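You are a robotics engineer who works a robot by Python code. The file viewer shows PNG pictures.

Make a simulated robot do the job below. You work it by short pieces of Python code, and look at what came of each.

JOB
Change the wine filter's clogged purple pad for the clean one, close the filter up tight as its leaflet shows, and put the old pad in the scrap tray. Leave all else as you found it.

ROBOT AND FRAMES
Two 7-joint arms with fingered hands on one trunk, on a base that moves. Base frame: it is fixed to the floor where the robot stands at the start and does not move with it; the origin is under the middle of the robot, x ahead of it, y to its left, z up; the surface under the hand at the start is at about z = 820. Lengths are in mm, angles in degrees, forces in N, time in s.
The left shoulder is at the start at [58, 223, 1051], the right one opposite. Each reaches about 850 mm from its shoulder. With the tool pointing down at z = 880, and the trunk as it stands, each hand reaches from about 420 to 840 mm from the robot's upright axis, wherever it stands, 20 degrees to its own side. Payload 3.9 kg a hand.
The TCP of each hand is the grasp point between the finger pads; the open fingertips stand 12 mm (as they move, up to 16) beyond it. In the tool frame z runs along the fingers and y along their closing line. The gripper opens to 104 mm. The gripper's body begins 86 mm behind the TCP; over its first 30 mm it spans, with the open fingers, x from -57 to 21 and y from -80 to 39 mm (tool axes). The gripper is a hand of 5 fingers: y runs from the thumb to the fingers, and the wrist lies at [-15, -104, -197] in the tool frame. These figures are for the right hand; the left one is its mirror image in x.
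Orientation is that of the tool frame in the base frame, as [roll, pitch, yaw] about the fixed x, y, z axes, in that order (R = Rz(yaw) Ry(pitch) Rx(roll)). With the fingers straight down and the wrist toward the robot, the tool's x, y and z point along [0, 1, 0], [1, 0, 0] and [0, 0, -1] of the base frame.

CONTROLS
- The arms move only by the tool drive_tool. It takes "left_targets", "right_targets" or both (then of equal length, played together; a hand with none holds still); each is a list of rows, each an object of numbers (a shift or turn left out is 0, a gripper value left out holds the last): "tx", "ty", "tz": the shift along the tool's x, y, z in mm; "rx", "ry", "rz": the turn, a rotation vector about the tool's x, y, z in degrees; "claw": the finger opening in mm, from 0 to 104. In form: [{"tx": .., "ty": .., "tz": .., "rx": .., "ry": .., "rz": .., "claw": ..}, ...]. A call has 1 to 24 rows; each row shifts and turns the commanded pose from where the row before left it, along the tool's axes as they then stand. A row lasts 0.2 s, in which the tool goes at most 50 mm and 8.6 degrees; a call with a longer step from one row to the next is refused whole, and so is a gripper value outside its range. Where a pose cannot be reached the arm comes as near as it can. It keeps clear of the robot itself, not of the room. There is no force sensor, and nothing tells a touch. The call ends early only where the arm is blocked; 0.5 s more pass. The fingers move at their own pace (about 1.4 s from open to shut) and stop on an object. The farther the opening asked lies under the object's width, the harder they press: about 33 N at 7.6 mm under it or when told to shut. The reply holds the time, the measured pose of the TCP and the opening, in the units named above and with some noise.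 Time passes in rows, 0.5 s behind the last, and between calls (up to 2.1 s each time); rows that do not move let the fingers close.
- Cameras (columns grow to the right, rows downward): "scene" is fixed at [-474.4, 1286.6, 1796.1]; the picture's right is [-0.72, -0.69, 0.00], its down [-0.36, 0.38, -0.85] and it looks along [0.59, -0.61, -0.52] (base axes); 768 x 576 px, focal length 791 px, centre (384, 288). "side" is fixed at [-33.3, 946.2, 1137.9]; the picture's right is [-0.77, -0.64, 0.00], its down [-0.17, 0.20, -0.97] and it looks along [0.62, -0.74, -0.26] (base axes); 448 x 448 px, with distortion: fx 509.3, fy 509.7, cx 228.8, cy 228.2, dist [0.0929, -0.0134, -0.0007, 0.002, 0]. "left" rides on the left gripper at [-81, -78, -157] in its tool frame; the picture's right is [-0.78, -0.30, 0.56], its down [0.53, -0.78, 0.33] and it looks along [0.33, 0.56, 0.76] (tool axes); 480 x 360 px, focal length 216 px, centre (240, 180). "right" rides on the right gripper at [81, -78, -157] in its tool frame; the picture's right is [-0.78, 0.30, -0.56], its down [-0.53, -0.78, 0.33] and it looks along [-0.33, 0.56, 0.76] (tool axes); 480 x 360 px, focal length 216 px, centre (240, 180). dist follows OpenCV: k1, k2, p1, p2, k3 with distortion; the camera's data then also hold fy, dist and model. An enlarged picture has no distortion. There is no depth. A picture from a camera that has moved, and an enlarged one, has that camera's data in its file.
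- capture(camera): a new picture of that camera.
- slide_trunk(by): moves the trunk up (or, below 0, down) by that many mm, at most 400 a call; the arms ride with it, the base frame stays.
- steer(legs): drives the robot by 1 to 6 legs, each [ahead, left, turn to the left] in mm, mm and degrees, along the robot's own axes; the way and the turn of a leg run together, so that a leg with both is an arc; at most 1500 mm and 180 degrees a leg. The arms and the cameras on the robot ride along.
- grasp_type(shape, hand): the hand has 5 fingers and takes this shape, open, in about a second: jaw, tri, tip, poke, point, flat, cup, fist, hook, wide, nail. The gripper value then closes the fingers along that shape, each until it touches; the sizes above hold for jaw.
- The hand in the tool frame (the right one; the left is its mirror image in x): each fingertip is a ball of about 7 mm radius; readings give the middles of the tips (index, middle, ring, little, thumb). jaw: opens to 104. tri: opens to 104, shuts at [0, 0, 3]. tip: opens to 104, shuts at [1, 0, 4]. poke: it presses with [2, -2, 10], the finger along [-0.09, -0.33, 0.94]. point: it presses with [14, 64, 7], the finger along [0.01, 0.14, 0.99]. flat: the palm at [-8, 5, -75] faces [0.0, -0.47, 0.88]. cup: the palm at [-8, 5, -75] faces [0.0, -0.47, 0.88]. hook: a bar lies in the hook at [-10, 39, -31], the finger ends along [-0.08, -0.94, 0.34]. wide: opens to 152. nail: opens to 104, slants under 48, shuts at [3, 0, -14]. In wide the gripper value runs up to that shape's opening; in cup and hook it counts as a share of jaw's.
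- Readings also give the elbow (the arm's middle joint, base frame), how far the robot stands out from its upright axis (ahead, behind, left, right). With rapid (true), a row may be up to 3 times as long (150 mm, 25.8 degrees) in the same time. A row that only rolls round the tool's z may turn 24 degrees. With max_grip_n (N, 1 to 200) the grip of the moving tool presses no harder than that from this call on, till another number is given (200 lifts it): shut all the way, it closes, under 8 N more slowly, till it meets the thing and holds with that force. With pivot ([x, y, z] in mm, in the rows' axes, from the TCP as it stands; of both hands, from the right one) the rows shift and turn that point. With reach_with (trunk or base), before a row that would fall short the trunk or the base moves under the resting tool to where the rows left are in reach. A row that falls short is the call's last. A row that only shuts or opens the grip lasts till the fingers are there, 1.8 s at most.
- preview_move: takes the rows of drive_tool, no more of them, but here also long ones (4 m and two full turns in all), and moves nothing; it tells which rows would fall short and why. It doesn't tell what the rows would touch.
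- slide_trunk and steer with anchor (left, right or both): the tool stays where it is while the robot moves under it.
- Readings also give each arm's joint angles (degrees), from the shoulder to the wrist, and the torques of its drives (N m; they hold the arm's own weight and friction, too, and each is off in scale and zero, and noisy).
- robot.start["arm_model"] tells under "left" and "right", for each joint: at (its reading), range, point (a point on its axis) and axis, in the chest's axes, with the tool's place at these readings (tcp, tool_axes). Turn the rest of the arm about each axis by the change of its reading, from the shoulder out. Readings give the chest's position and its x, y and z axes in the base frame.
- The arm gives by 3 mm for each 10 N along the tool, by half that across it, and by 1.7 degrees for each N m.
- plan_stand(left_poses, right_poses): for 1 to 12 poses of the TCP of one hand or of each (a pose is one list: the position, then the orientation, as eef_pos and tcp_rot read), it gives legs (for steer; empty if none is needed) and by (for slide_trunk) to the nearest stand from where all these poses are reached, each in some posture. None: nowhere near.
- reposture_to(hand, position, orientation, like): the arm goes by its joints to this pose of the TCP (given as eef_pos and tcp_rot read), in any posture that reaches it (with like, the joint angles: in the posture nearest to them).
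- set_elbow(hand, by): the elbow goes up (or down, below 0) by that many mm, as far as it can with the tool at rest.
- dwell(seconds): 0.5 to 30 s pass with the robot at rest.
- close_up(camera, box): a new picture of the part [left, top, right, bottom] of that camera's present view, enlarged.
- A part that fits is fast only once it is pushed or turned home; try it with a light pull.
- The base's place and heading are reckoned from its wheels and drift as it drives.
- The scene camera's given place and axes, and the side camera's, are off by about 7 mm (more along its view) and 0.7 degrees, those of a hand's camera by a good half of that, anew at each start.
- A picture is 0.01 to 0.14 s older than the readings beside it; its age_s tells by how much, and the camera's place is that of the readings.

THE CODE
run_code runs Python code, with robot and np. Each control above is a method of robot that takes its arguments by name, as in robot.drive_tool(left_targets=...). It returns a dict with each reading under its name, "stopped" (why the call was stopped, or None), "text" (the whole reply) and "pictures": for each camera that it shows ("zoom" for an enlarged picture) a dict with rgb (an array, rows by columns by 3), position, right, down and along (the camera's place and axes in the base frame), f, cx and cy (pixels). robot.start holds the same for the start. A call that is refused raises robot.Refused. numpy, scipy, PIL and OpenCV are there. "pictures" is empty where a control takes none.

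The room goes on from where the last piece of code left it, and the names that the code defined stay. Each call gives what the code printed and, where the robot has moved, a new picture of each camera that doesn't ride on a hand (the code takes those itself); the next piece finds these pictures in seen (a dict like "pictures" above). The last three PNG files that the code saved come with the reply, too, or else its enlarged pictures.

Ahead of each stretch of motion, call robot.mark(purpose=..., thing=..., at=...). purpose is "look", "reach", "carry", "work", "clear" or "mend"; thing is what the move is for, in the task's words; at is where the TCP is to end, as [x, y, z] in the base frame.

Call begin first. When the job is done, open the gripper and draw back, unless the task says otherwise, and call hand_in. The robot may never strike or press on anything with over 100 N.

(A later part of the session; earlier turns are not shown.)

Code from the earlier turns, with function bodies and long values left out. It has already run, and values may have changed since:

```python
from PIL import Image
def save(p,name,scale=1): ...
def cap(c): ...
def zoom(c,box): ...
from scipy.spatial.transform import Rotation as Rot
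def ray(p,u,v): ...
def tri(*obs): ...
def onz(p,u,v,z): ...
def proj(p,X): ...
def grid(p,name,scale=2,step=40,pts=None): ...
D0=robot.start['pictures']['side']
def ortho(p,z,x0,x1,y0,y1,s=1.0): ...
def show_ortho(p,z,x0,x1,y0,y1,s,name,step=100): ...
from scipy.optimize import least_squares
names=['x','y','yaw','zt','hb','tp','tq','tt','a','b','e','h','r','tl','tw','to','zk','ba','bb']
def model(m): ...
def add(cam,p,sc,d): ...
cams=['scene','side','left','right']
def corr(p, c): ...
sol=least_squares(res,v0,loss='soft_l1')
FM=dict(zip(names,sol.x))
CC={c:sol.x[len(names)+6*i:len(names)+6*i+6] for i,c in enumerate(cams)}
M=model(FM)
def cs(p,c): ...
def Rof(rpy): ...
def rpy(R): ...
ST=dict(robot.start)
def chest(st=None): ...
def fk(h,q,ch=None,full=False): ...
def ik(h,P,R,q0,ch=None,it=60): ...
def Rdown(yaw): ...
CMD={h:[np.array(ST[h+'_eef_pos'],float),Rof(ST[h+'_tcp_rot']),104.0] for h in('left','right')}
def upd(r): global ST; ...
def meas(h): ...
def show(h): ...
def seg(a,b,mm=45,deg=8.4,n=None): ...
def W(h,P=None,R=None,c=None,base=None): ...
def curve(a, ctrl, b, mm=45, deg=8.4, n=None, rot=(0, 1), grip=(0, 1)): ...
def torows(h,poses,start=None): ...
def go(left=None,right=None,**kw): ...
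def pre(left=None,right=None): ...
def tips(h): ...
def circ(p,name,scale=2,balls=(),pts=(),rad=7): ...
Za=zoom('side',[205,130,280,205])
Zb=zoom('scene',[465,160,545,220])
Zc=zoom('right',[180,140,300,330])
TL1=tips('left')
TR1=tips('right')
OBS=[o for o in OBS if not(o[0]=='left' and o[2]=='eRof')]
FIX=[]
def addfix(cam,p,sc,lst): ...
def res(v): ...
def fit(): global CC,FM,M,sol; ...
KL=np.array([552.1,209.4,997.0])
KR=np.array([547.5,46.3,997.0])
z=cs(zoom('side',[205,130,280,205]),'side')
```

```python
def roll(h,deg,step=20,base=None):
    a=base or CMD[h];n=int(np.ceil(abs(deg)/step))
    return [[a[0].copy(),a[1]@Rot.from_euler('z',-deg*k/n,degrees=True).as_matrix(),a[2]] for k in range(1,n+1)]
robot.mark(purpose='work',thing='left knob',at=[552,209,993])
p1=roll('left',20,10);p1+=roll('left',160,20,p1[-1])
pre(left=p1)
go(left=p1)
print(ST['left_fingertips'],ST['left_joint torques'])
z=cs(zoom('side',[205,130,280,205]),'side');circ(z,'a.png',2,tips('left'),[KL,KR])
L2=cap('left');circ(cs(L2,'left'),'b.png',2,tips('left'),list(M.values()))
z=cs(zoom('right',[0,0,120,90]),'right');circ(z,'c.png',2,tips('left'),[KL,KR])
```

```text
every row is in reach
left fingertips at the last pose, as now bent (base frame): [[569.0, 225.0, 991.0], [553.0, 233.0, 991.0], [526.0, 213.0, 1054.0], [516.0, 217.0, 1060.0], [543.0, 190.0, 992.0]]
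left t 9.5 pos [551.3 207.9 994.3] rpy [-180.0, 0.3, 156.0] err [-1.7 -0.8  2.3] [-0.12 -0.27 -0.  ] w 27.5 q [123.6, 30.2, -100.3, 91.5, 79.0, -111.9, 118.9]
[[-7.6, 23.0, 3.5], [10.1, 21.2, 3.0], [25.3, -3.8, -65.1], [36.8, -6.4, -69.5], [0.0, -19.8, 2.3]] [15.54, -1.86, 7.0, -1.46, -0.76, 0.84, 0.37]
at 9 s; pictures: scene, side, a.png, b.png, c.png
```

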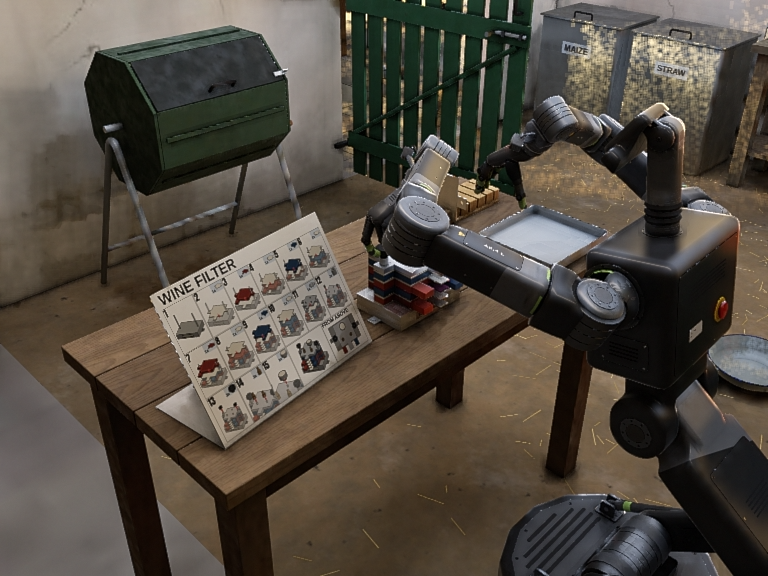

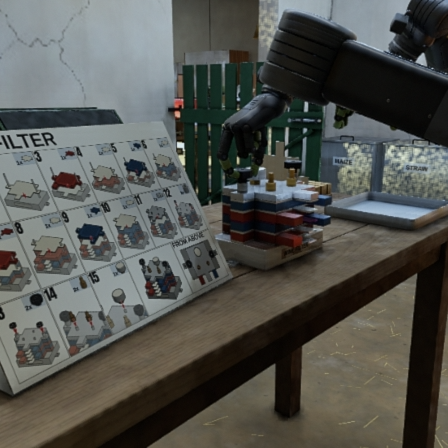

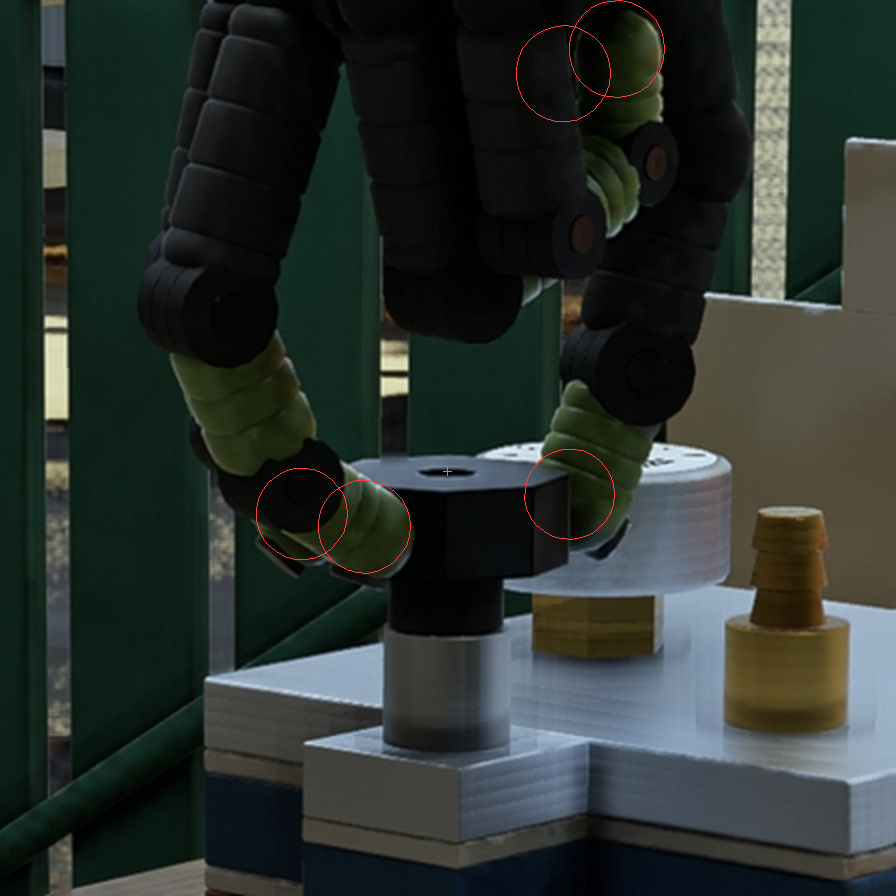

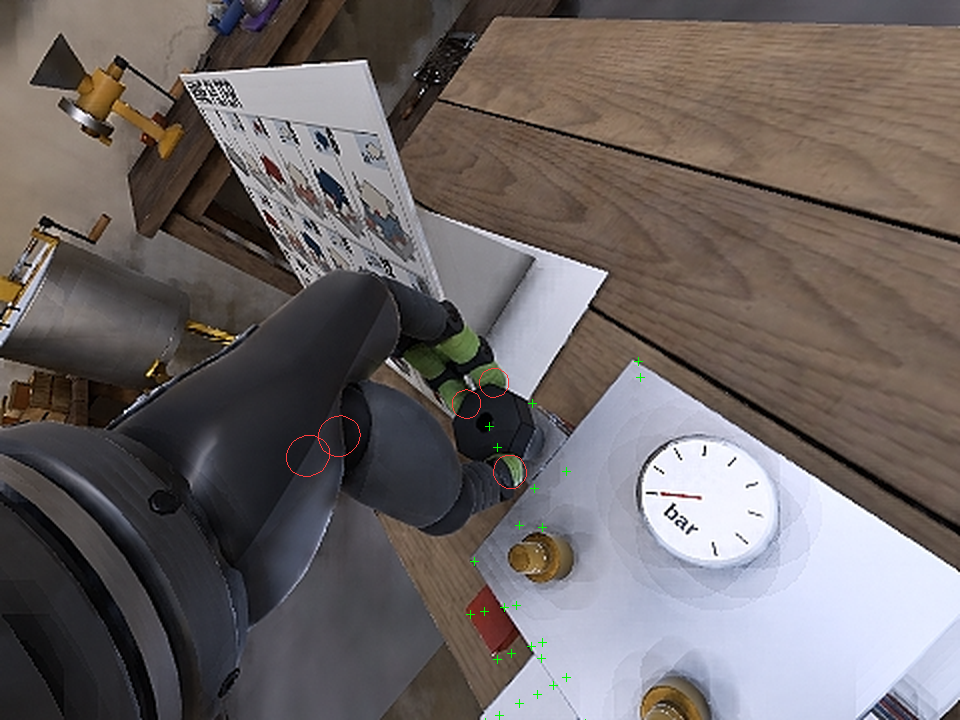

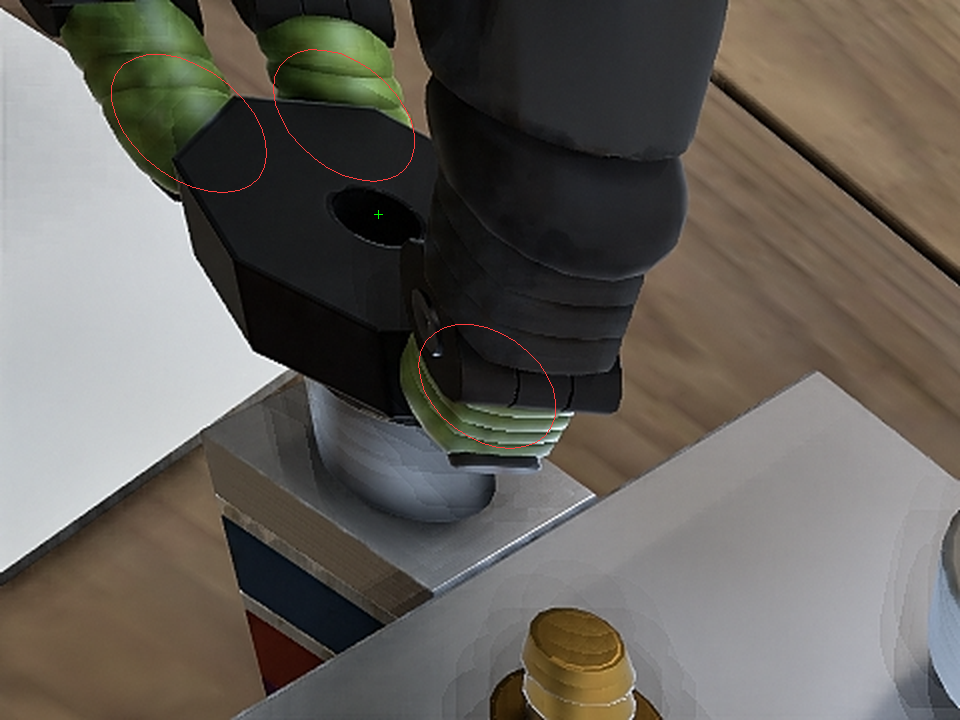

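```python
z=zoom('left',[215,185,285,240]);im=np.asarray(z['rgb']).astype(float)
Image.fromarray((255*(im/255)**0.45).astype(np.uint8)).resize((960,720),Image.LANCZOS).save('a.png')
z=zoom('side',[0,290,90,380]);save(z,'b.png',2)
z=zoom('scene',[170,300,215,340]);save(z,'c.png',1)
```

```text
at 9 s; pictures: a.png, b.png, c.png
```

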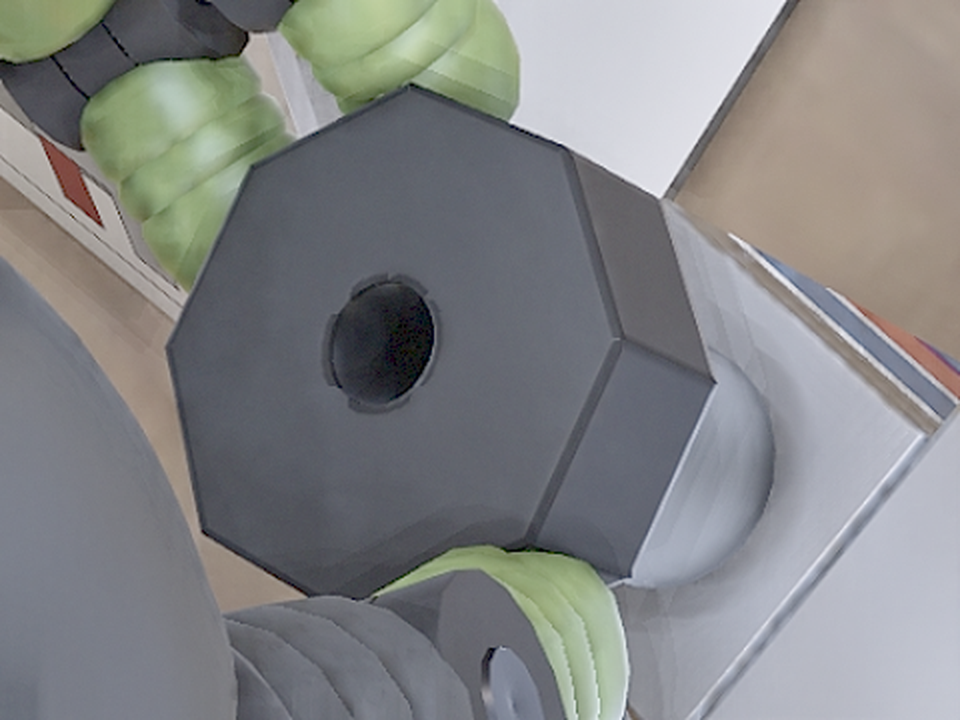

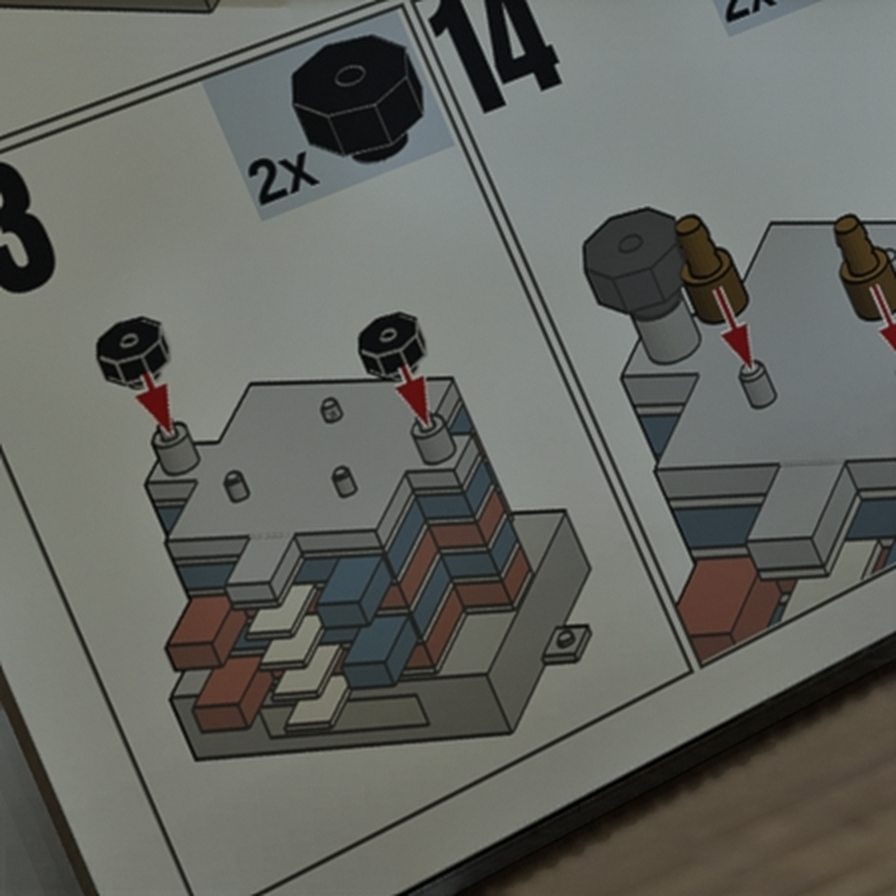

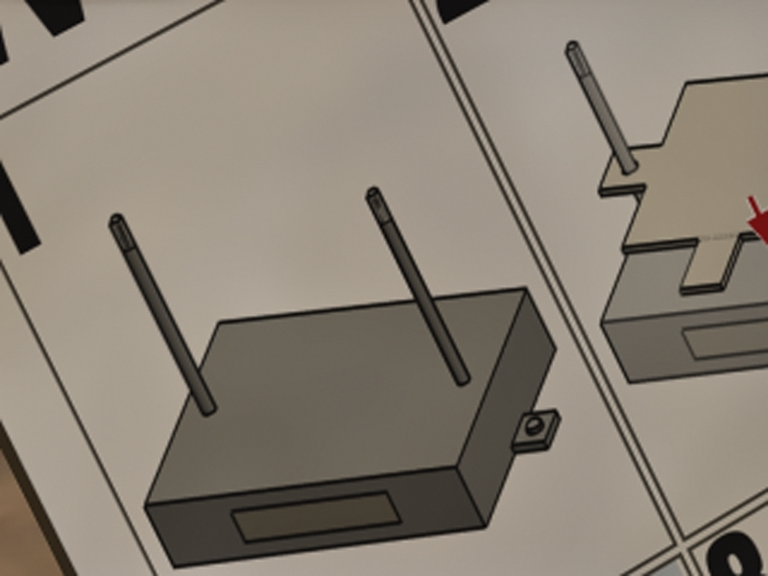

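```python
def stroke(h,back,fwd,dz=0.0,op=50,cl=20,step=22.5):
    a=CMD[h];p=[W(h,c=op)]
    p+=roll(h,back,step,p[-1])
    p.append(W(h,P=p[-1][0]+[0,0,dz],base=p[-1])) if abs(dz)>0 else None
    p.append(W(h,c=cl,base=p[-1]))
    p+=roll(h,fwd,step,p[-1])
    return p
KV=[]
def kview(box=[225,155,260,190]):
    z=zoom('side',box);KV.append(z);return z
def strip(zs,name,g=0.6):
    im=np.hstack([np.asarray(z['rgb']) for z in zs]).astype(float)
    Image.fromarray((255*(im/255)**g).astype(np.uint8)).save(name)
kview()
p=stroke('left',-180,225);pre(left=p);go(left=p);print(ST['left_fingertips'],ST['left_joint torques'],ST['left_elbow']);kview()
p=stroke('left',-225,225,dz=1.5);go(left=p);print(ST['left_fingertips'],ST['left_joint torques']);kview()
strip(KV[-3:],'a.png')
```

```text
every row is in reach
left fingertips at the last pose, as now bent (base frame): [[551.0, 233.0, 990.0], [535.0, 225.0, 991.0], [530.0, 196.0, 1060.0], [519.0, 190.0, 1064.0], [559.0, 190.0, 992.0]]
left t 16.1 pos [550.8 207.9 994.8] rpy [-179.9, -0.1, -159.0] err [-2.2 -0.8  2.8] [-0.13  0.06  0.  ] w 26.7 q [131.9, 14.3, -125.0, 67.3, 110.8, -114.2, 148.3]
[[-9.1, 21.4, 3.8], [9.5, 19.5, 3.8], [25.3, -3.8, -65.1], [37.1, -6.2, -70.9], [-1.4, -22.5, 2.0]] [16.89, -0.32, 5.38, -3.4, -0.7, 0.47, 0.27] [333.3, 286.8, 1221.4]
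left t 23.3 pos [549.9 207.4 995.5] rpy [-180.0, 0.1, -158.7] err [-3.1 -1.3  2. ] [ 0.04 -0.09  0.3 ] w 25.1 q [133.2, 13.7, -126.4, 67.1, 112.1, -113.8, 147.9]
[[-10.2, 21.5, 3.9], [9.2, 19.9, 3.1], [25.3, -3.8, -65.1], [36.8, -5.3, -70.2], [0.2, -21.2, 2.9]] [16.77, 0.05, 5.15, -3.39, -0.67, 0.31, 0.31]
at 23 s; pictures: scene, side, a.png
```

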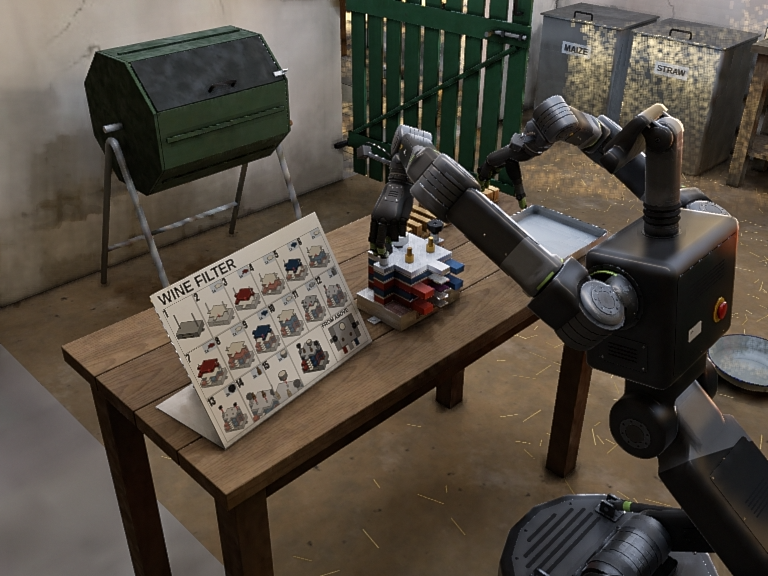

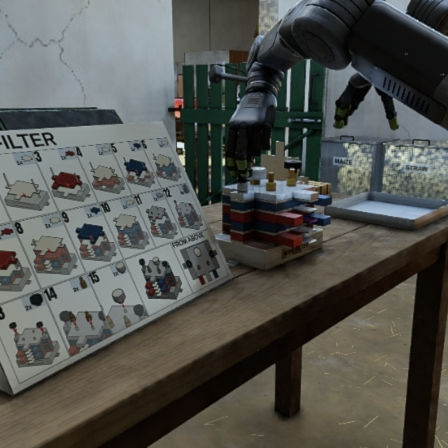

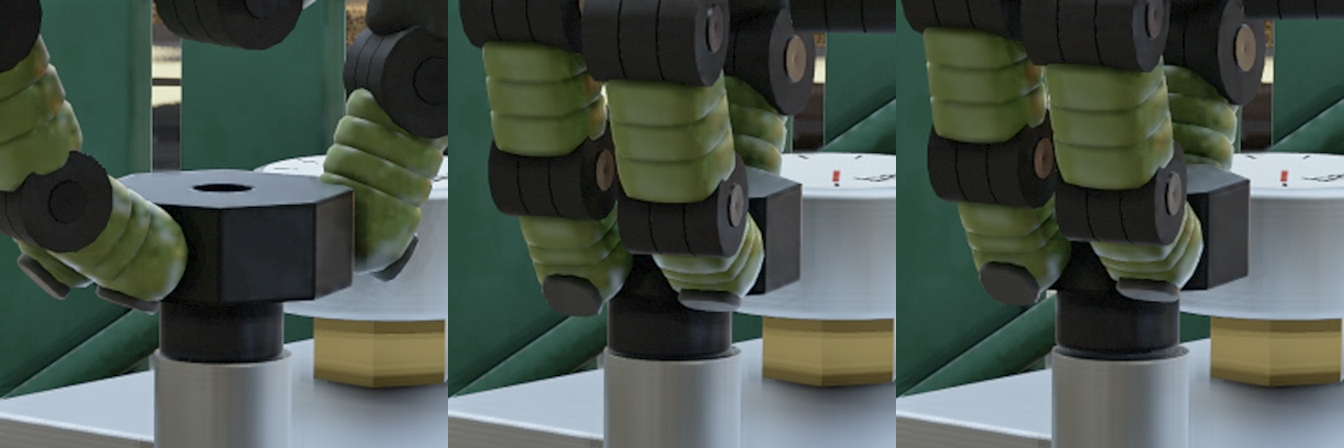

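```python
ims=[np.asarray(z['rgb']).astype(float) for z in KV]
crop=[Image.fromarray((255*(i[270:400,140:380]/255)**0.5).astype(np.uint8)).resize((720,390),Image.LANCZOS) for i in ims]
Image.fromarray(np.vstack([np.asarray(c) for c in crop])).save('a.png')
for i in ims:
    print(i[340:372,210:235].mean((1,2)).round(0))
for i in ims:
    print(i[280:305,325:340].mean((1,2)).round(0))
```

```text
[ 5.  5.  5.  5.  5.  5.  5.  5.  5.  5.  5.  5.  4.  4.  4.  5.  5.  5.  4.  3.  2.  0.  2. 12. 36. 62. 66. 53. 48. 48. 48. 47.]
[ 6.  5.  5.  5.  5.  5.  5.  5.  4.  4.  4.  5.  5.  4.  3.  2.  2.  2.  3.  1.  5. 33. 58. 59. 54. 51. 50. 50. 50. 49. 49. 49.]
[ 5.  5.  5.  5.  5.  5.  5.  4.  3.  2.  2.  2.  2.  3.  5.  7.  8.  7.  5.  1.  7. 35. 60. 61. 54. 51. 50. 50. 49. 49. 48. 48.]
[ 22.  22.  22.  21.  22.  22.  21.  22.  22.  24.  29.  39.  51.  65.  80.  94. 105. 109. 108. 106. 106. 109. 111. 113. 115.]
[ 29.  29.  29.  30.  33.  39.  49.  59.  72.  84.  94.  99. 102. 104. 106. 108. 110. 108. 106. 107. 109. 111. 112. 113. 110.]
[ 28.  40.  55.  71.  84.  95. 101. 103. 103. 103. 102. 102. 103. 105. 107. 109. 109. 106. 104. 105. 107. 110. 113. 115. 113.]
at 23 s; pictures: a.png
```

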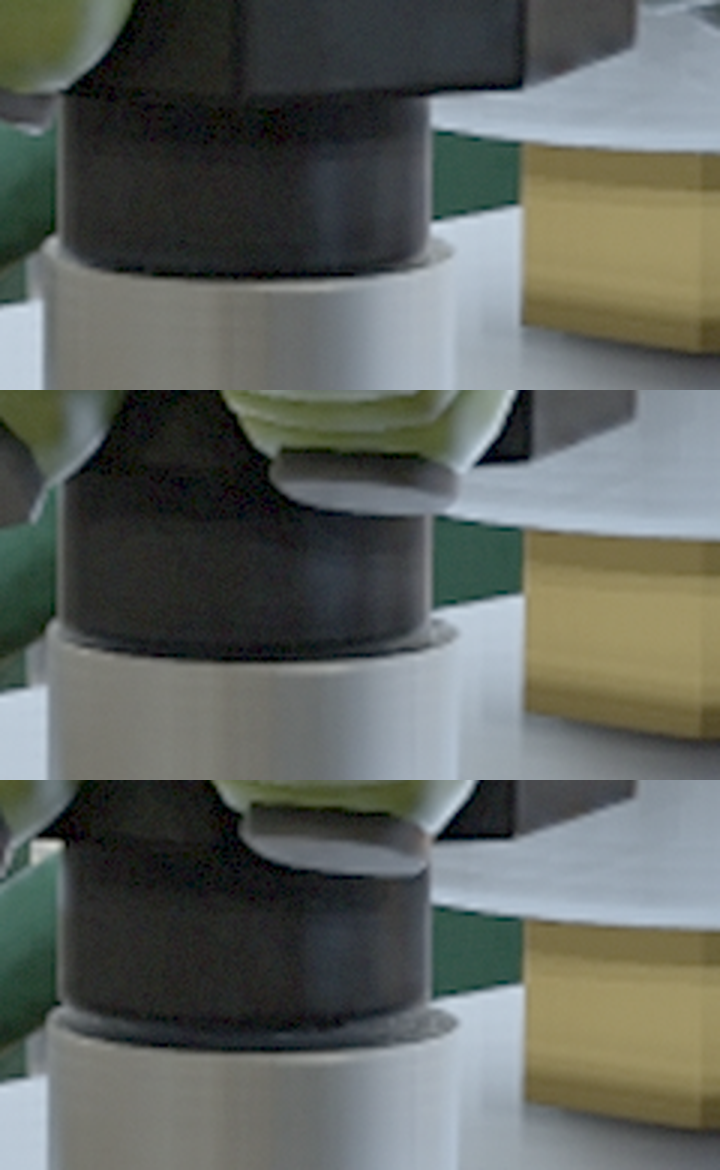

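```python
def edge(z,c0=325,c1=340,r0=200,r1=312):
    pr=np.asarray(z['rgb']).astype(float)[r0:r1,c0:c1].mean((1,2))
    i=len(pr)-1
    while i>0 and pr[i]>65: i-=1
    return r0+i+(65-pr[i])/(pr[i+1]-pr[i]) if i<len(pr)-1 else np.nan
print([edge(z) for z in KV])
def stroke2(h,back,fwd,dn,up,op=50,cl=20,step=22.5):
    p=[W(h,P=CMD[h][0]+[0,0,-dn],c=op)]
    p+=roll(h,back,step,p[-1])
    p.append(W(h,c=cl,base=p[-1]))
    p.append(W(h,P=p[-1][0]+[0,0,up],base=p[-1]))
    p+=roll(h,fwd,step,p[-1])
    return p
turned=630
for k in range(3):
    r=go(left=stroke2('left',-225,225,0 if k==0 else 1.7,2.5));turned+=225
    kview();d=(edge(KV[-2])-edge(KV[-1]))/6.9;print('turned',turned,'rise',d,ST['left_fingertips'])
    if r['stopped'] or not 0.45<d<1.2: break
strip(KV[-3:],'a.png')
```

```text
[np.float64(292.9923076923077), np.float64(287.43664383561645), np.float64(282.6270718232044)]
left t 30.6 pos [551.7 209.5 996.7] rpy [179.7, 0.1, -159.2] err [-1.3  0.8  0.7] [ 0.32  0.01 -0.2 ] w 24.8 q [132.7, 14.0, -125.4, 67.1, 111.0, -114.5, 147.8]
turned 855 rise 0.7785601663242011 [[-8.3, 21.4, 4.5], [9.3, 20.2, 4.1], [25.3, -3.8, -65.1], [37.5, -5.0, -69.6], [0.2, -22.4, 3.3]]
left t 36.9 pos [552.6 211.  997.3] rpy [-179.9, 0.3, -158.7] err [-0.4  2.3  0.5] [ 0.01 -0.32  0.3 ] w 25.8 q [131.4, 14.5, -123.8, 66.8, 109.6, -114.9, 148.5]
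turned 1080 rise 0.214952552816235 [[-8.3, 21.4, 4.5], [9.1, 20.6, 3.0], [25.0, -4.6, -65.5], [37.5, -5.0, -69.6], [0.2, -22.4, 3.3]]
at 37 s; pictures: scene, side, a.png
```

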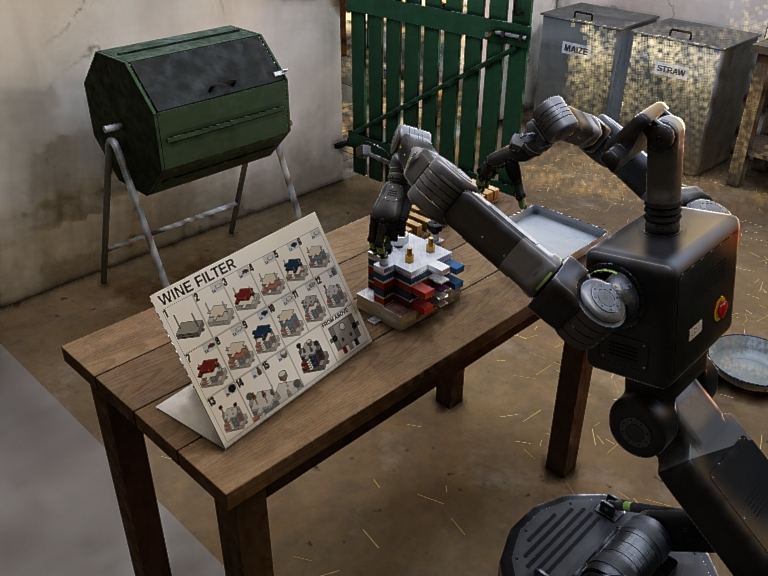

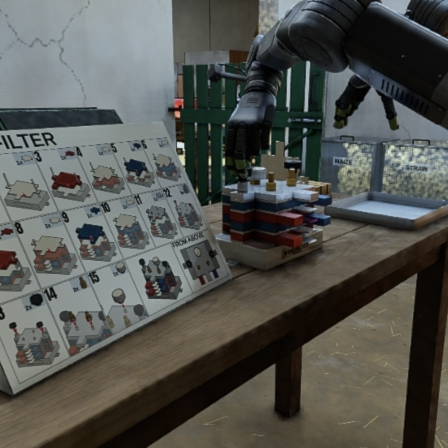

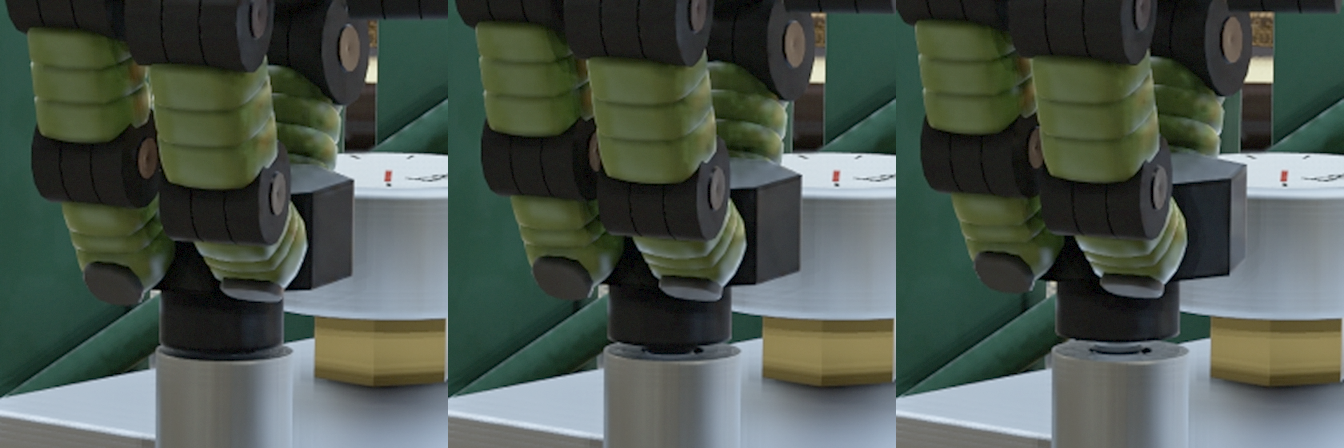

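```python
def hub(z,c0=262,c1=274,r0=300,thr=16):
    pr=np.asarray(z['rgb']).astype(float)[:,c0:c1].mean((1,2))
    i=r0+int(np.argmin(pr[r0:r0+22]))
    while pr[i]<thr: i+=1
    return i-1+(thr-pr[i-1])/(pr[i]-pr[i-1])
for z in KV: print(hub(z),np.asarray(z['rgb']).astype(float)[300:362:2,262:274].mean((1,2)).round(0))
```

```text
360.008481764207 [ 3.  4.  5.  5.  6.  6.  5.  6.  8. 11. 12. 14. 15. 16. 16. 15. 16. 16. 15. 15. 15. 14. 12. 12. 12. 11. 11. 10.  7. 11. 16.]
330.1818181818182 [15. 42. 60. 63. 65. 57.  5.  8.  9. 10. 10. 10. 12. 15. 14. 16. 17. 16. 16. 15. 14. 13. 12. 11. 11. 10.  9. 19. 14. 24. 96.]
321.4166666666667 [59. 18.  8. 10. 10. 11. 11. 13. 15. 15. 16. 17. 17. 16. 16. 16. 16. 16. 16. 15. 14. 13. 12.  8. 16. 30. 32. 29. 22. 35. 98.]
342.30066815144767 [ 25.   8.  10.  11.  11.  10.  11.  12.  13.  13.  15.  16.  16.  16.  15.  15.  15.  15.  16.  16.  11.  12.  45.  60.  54.  47.  50.  48.  41.
  48. 100.]
317.29411764705884 [  9.  10.  11.  12.  11.  12.  15.  15.  16.  16.  17.  17.  18.  17.  17.  16.  16.  14.  11.  14.  26.  63.  74.  70.  66.  67.  66.  63.  63.
  71. 104.]
at 37 s; pictures: none, as the robot has not moved
```

```python
def hub(z,c0=255,c1=270,r0=250,r1=356):
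    pr=np.asarray(z['rgb']).astype(float)[:,c0:c1].mean((1,2))
    i=r1
    while pr[i]>24: i-=1
    return i+(24-pr[i])/(pr[i+1]-pr[i])
print([round(hub(z),1) for z in KV[-3:]])
for k in range(3):
    r=go(left=stroke2('left',-225,225,1.7,2.5));turned+=225
    kview();d=(hub(KV[-2])-hub(KV[-1]))/6.9;print('turned',turned,'rise',d,ST['left_fingertips'])
    if r['stopped'] or not 0.45<d<1.2: break
strip(KV[-3:],'a.png')
```

```text
[np.float64(353.3), np.float64(344.2), np.float64(339.7)]
left t 43.1 pos [551.8 210.9 997.8] rpy [-180.0, 0.3, -158.9] err [-1.2  2.2  0.2] [ 0.11 -0.28  0.1 ] w 25.1 q [133.7, 14.0, -126.0, 67.3, 111.7, -114.2, 147.9]
turned 1305 rise 0.0731212509001382 [[-10.0, 21.7, 4.8], [9.8, 20.2, 3.9], [25.3, -5.3, -64.5], [36.7, -5.6, -71.2], [0.9, -23.6, 2.3]]
at 43 s; pictures: scene, side, a.png
```

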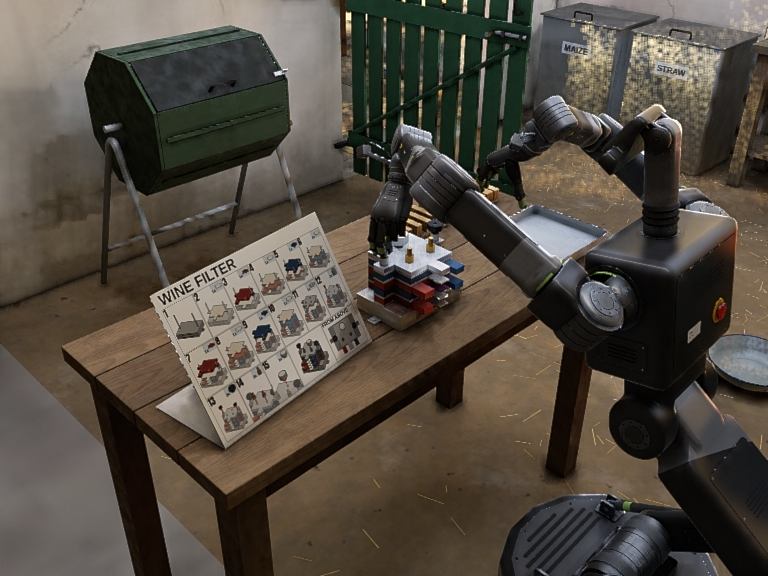

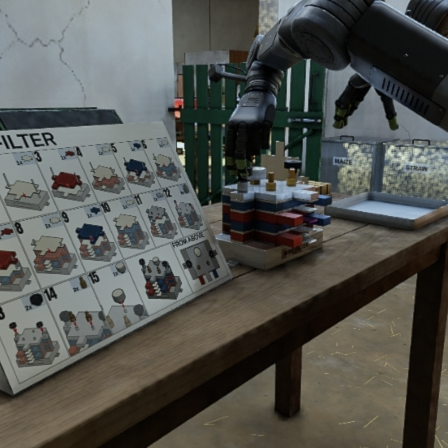

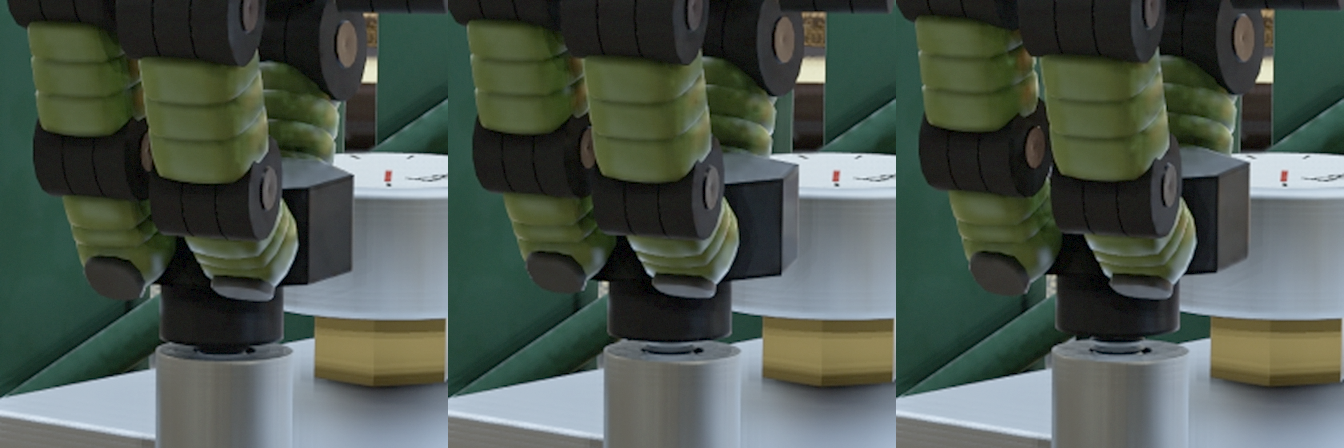

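```python
robot.mark(purpose='carry',thing='left knob',at=[552,209,1003])
go(left=seg(CMD['left'],W('left',CMD['left'][0]+[0,-1,5]),mm=2.5));kview()
print(ST['left_joint torques'],ST['left_fingertips'])
strip(KV[-2:],'a.png')
```

```text
left t 43.9 pos [550.8 211.3 998.3] rpy [179.9, -0.2, -158.9] err [-2.2  3.6 -4.3] [0.02 0.22 0.1 ] w 24.8 q [133.5, 13.7, -125.9, 66.6, 111.9, -114.7, 147.4]
[23.65, -1.09, 8.01, -5.03, -1.12, -0.23, 0.34] [[-10.0, 21.7, 4.8], [9.8, 20.2, 3.9], [25.3, -5.3, -64.5], [36.7, -5.6, -71.2], [0.7, -22.2, 3.1]]
at 44 s; pictures: scene, side, a.png
```

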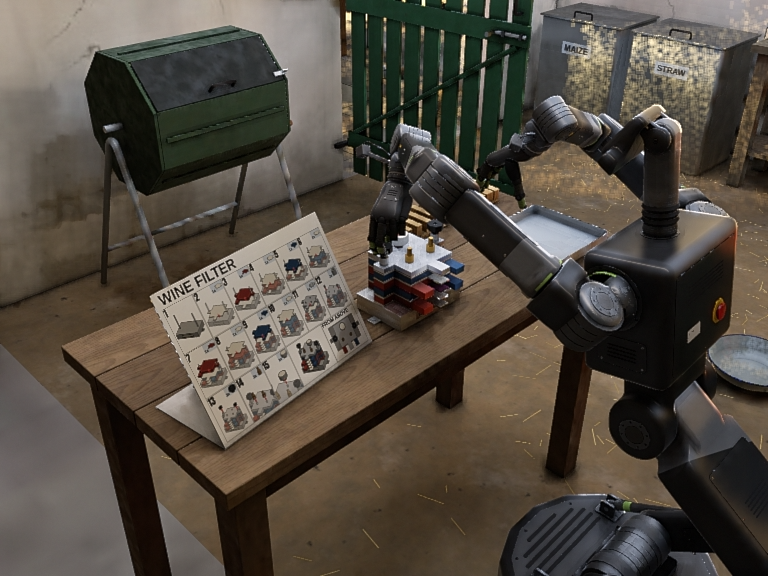

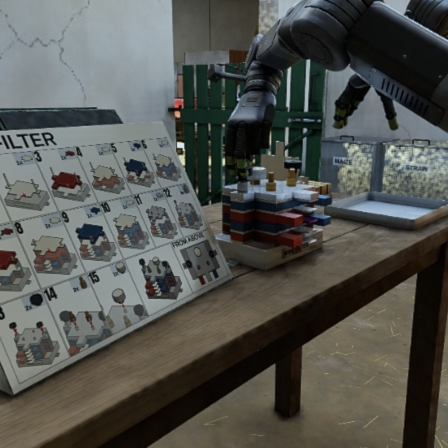

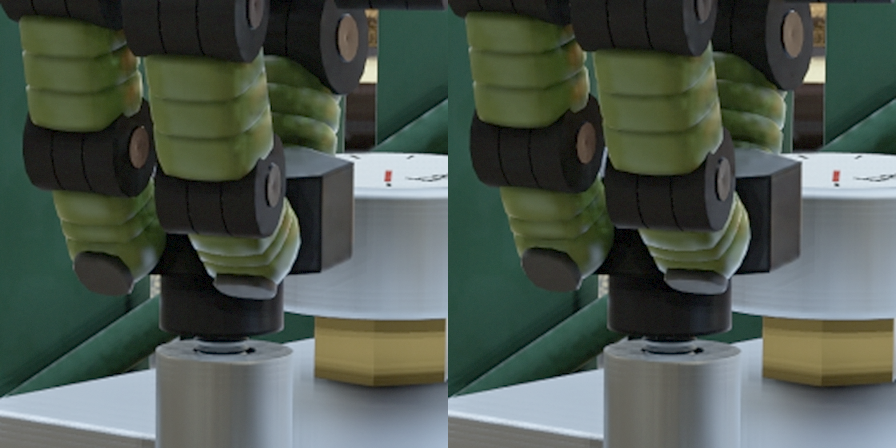

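```python
def hub(z,c0=168,c1=182,r0=250,r1=352):
    pr=np.asarray(z['rgb']).astype(float)[:,c0:c1].mean((1,2))
    i=r1
    while pr[i]>20: i-=1
    return i+(20-pr[i])/(pr[i+1]-pr[i])
print([round(hub(z),1) for z in KV[-5:]])
robot.mark(purpose='work',thing='left knob',at=[552,209,1000])
for k in range(3):
    p=[W('left',CMD['left'][0]+[0,0.7,-5.5])] if k==0 else []
    if p: 
        sv=CMD['left'];CMD['left']=p[0];p+=stroke2('left',-225,225,0,3.8);CMD['left']=sv
    else: p=stroke2('left',-225,225,3.0,3.8)
    if len(p)>24: p=p[1:]
    r=go(left=p);turned+=225
    kview();d=(hub(KV[-2])-hub(KV[-1]))/6.9;print('turned',turned,'rise',d,ST['left_joint torques'])
    if r['stopped'] or not 0.4<d<1.3: break
strip(KV[-3:],'a.png')
```

```text
[np.float64(351.5), np.float64(342.3), np.float64(338.4), np.float64(337.3), np.float64(337.3)]
left t 51.3 pos [ 551.4  209.8 1002.9] rpy [179.7, 0.4, -158.7] err [-1.6  1.4  2. ] [ 0.42 -0.26  0.3 ] w 25.5 q [132.5, 14.0, -124.5, 66.4, 110.4, -115.3, 147.9]
turned 1530 rise 0.010408308726197532 [18.12, -0.6, 6.08, -2.88, -0.32, -0.06, 0.25]
at 51 s; pictures: scene, side, a.png
```

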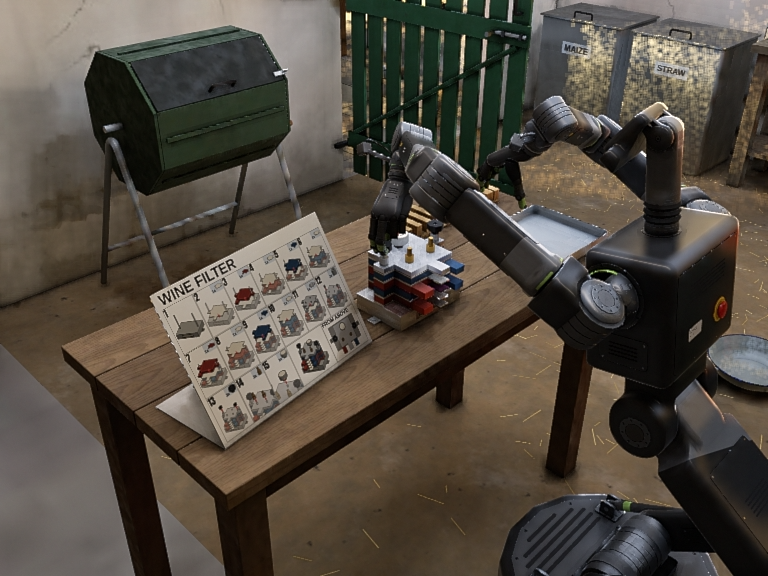

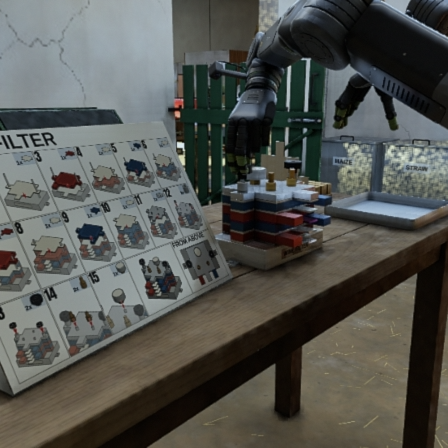

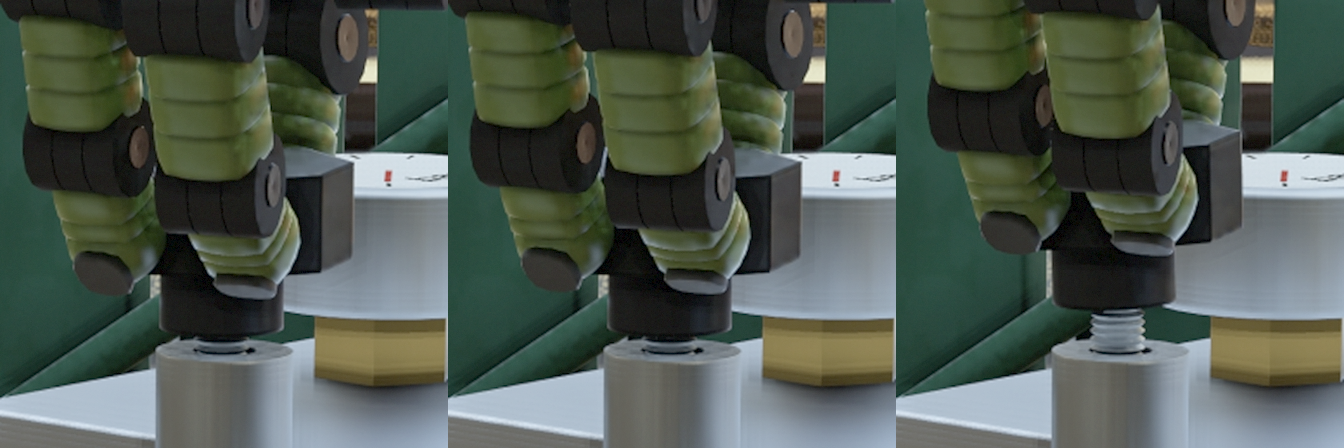

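```python
SPOT={'knobL':np.array([425,290.]),'spL':np.array([425,355.])}
robot.mark(purpose='carry',thing='left knob',at=[425,290,843])
a=CMD['left'];p=seg(a,W('left',a[0]+[0,0,16]),mm=8)
p+=curve(p[-1],[[552,210,1075],[425,290,1060]],W('left',[425,290,860],Rdown(90)),mm=40,rot=(0,0.9))
p+=seg(p[-1],W('left',[425,290,846],Rdown(90)),mm=7)
print(len(p));pre(left=p);go(left=p);print(ST['left_joint torques'],ST['left_elbow'])
z=cs(zoom('side',[225,155,260,190]),'side');save(z,'a.png',2);RODZ=z
pk=np.array(ST['left_eef_pos']);u,v=proj(cs(D0,'side'),pk);print(u,v)
z=cs(zoom('side',[u-35,v-35,u+35,v+35]),'side');circ(z,'b.png',2,tips('left'),[[pk[0],pk[1],821.3]])
L3=cap('left');circ(cs(L3,'left'),'c.png',2,tips('left'),list(M.values()))
```

```text
19
every row is in reach
left fingertips at the last pose, as now bent (base frame): [[446.0, 282.0, 844.0], [444.0, 300.0, 844.0], [420.0, 315.0, 914.0], [419.0, 327.0, 919.0], [402.0, 289.0, 845.0]]
left t 55.6 pos [423.6 290.2 848. ] rpy [-179.8, 0.0, 90.3] err [-1.4  0.2  2. ] [-0.   0.2  0.3] w 26.3 q [134.0, 78.7, -126.4, 136.7, 58.8, -64.9, 65.5]
[7.3, -5.26, 6.72, 0.55, -0.67, 0.29, 0.18] [132.7, 541.0, 1082.9]
272.6440675332923 272.9580633507371
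at 56 s; pictures: scene, side, a.png, b.png, c.png
```

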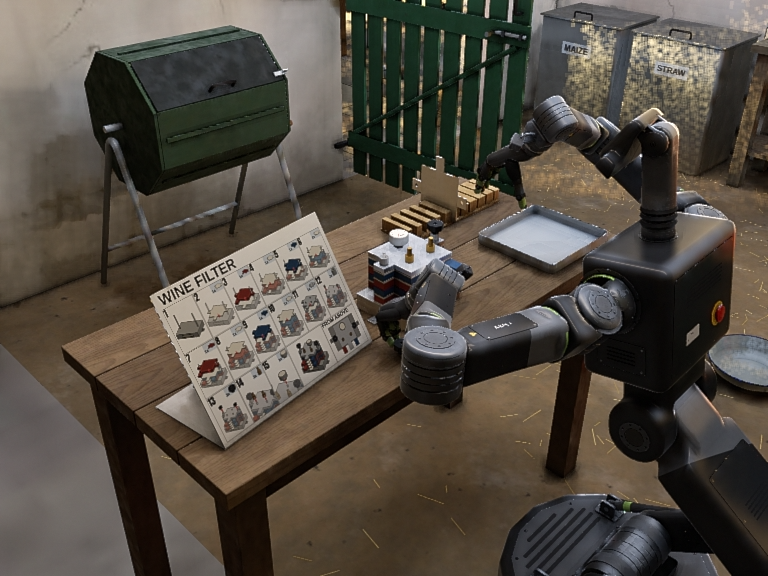

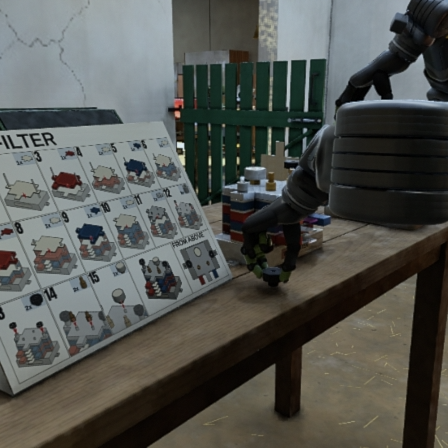

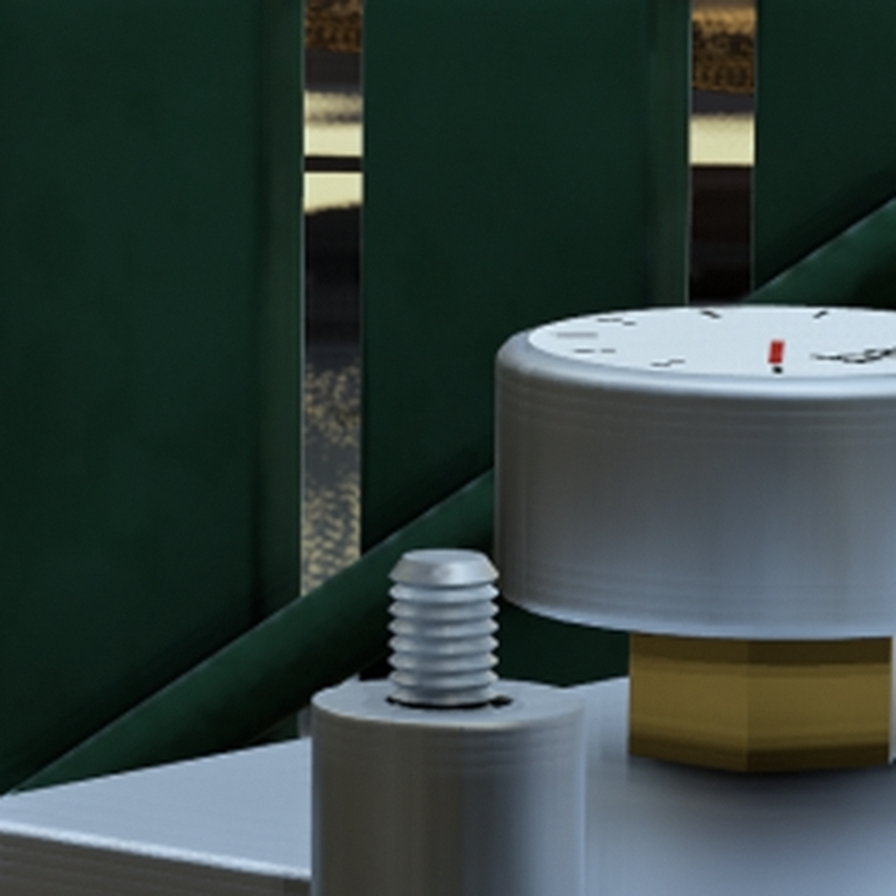

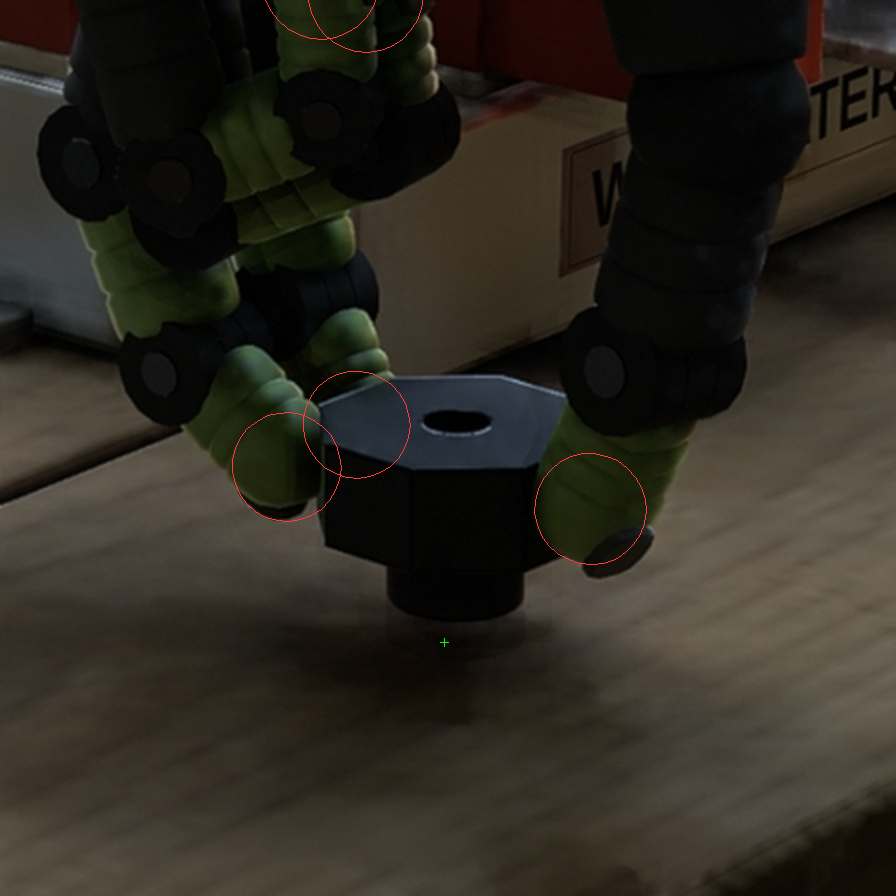

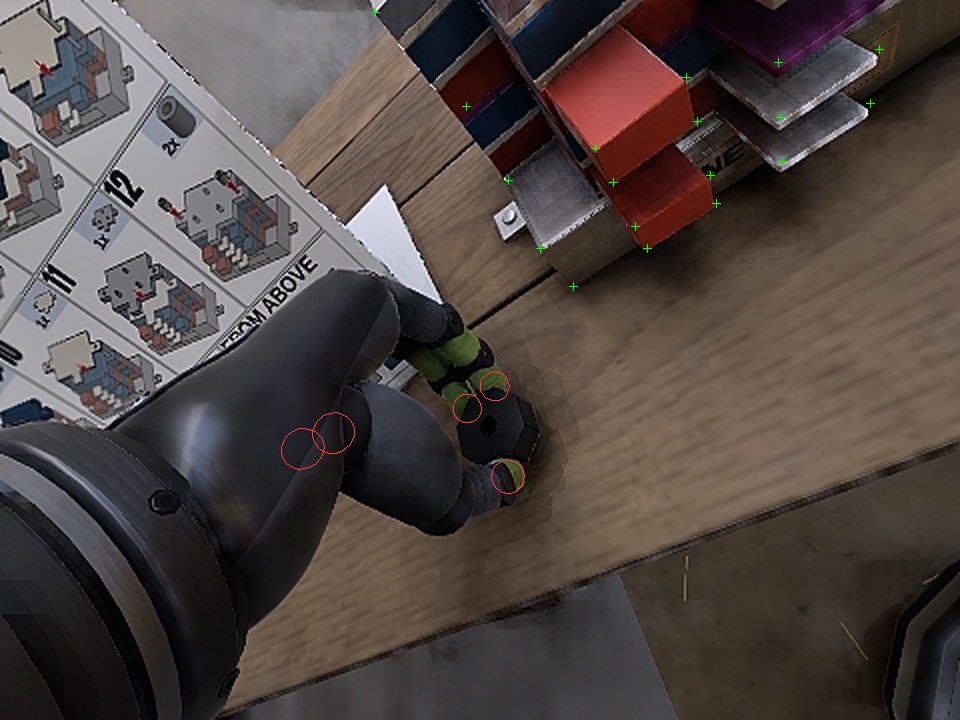

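```python
go(left=seg(CMD['left'],W('left',[425,290,839.5]),mm=3.5));print(ST['left_joint torques'])
GRAB={'knobL':(CMD['left'][0].copy(),CMD['left'][1].copy(),meas('left')[0])}
robot.mark(purpose='clear',thing='left knob',at=[425,290,880])
p=[W('left',CMD['left'][0]+[0,0,0.7],c=48)]*2
p+=seg(p[-1],W('left',[425,290,875],base=p[-1]),mm=18)
go(left=p)
robot.mark(purpose='reach',thing='left spacer',at=[552,209,969])
p=curve(CMD['left'],[[425,290,1010],[553.3,209.3,1070]],W('left',[553.3,209.3,990],c=38),mm=42)
go(left=p)
L4=cap('left');circ(cs(L4,'left'),'c.png',2,tips('left'),list(M.values()))
z=cs(zoom('side',[205,130,280,205]),'side');circ(z,'a.png',2,tips('left'),[KL,KR])
```

```text
left t 56.3 pos [424.1 291.  841.1] rpy [-179.8, 0.0, 90.3] err [-0.9  1.   1.6] [-0.   0.2  0.3] w 26.4 q [132.8, 78.5, -126.8, 136.6, 57.3, -64.1, 66.2]
[7.5, -4.13, 6.58, 0.88, -0.33, -0.05, 0.1]
left t 58.6 pos [425.  290.1 878.4] rpy [-179.8, -0.1, 90.3] err [0.  0.1 3.4] [0.1 0.2 0.3] w 48.5 q [136.7, 78.6, -122.4, 136.3, 65.0, -68.4, 62.6]
left t 60.4 pos [551.7 209.5 991.9] rpy [-179.7, 0.0, 90.3] err [-1.6  0.2  1.9] [-0.   0.3  0.3] w 38.6 q [133.3, 48.6, -108.3, 106.0, 81.9, -71.0, 59.1]
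at 60 s; pictures: scene, side, c.png, a.png
```

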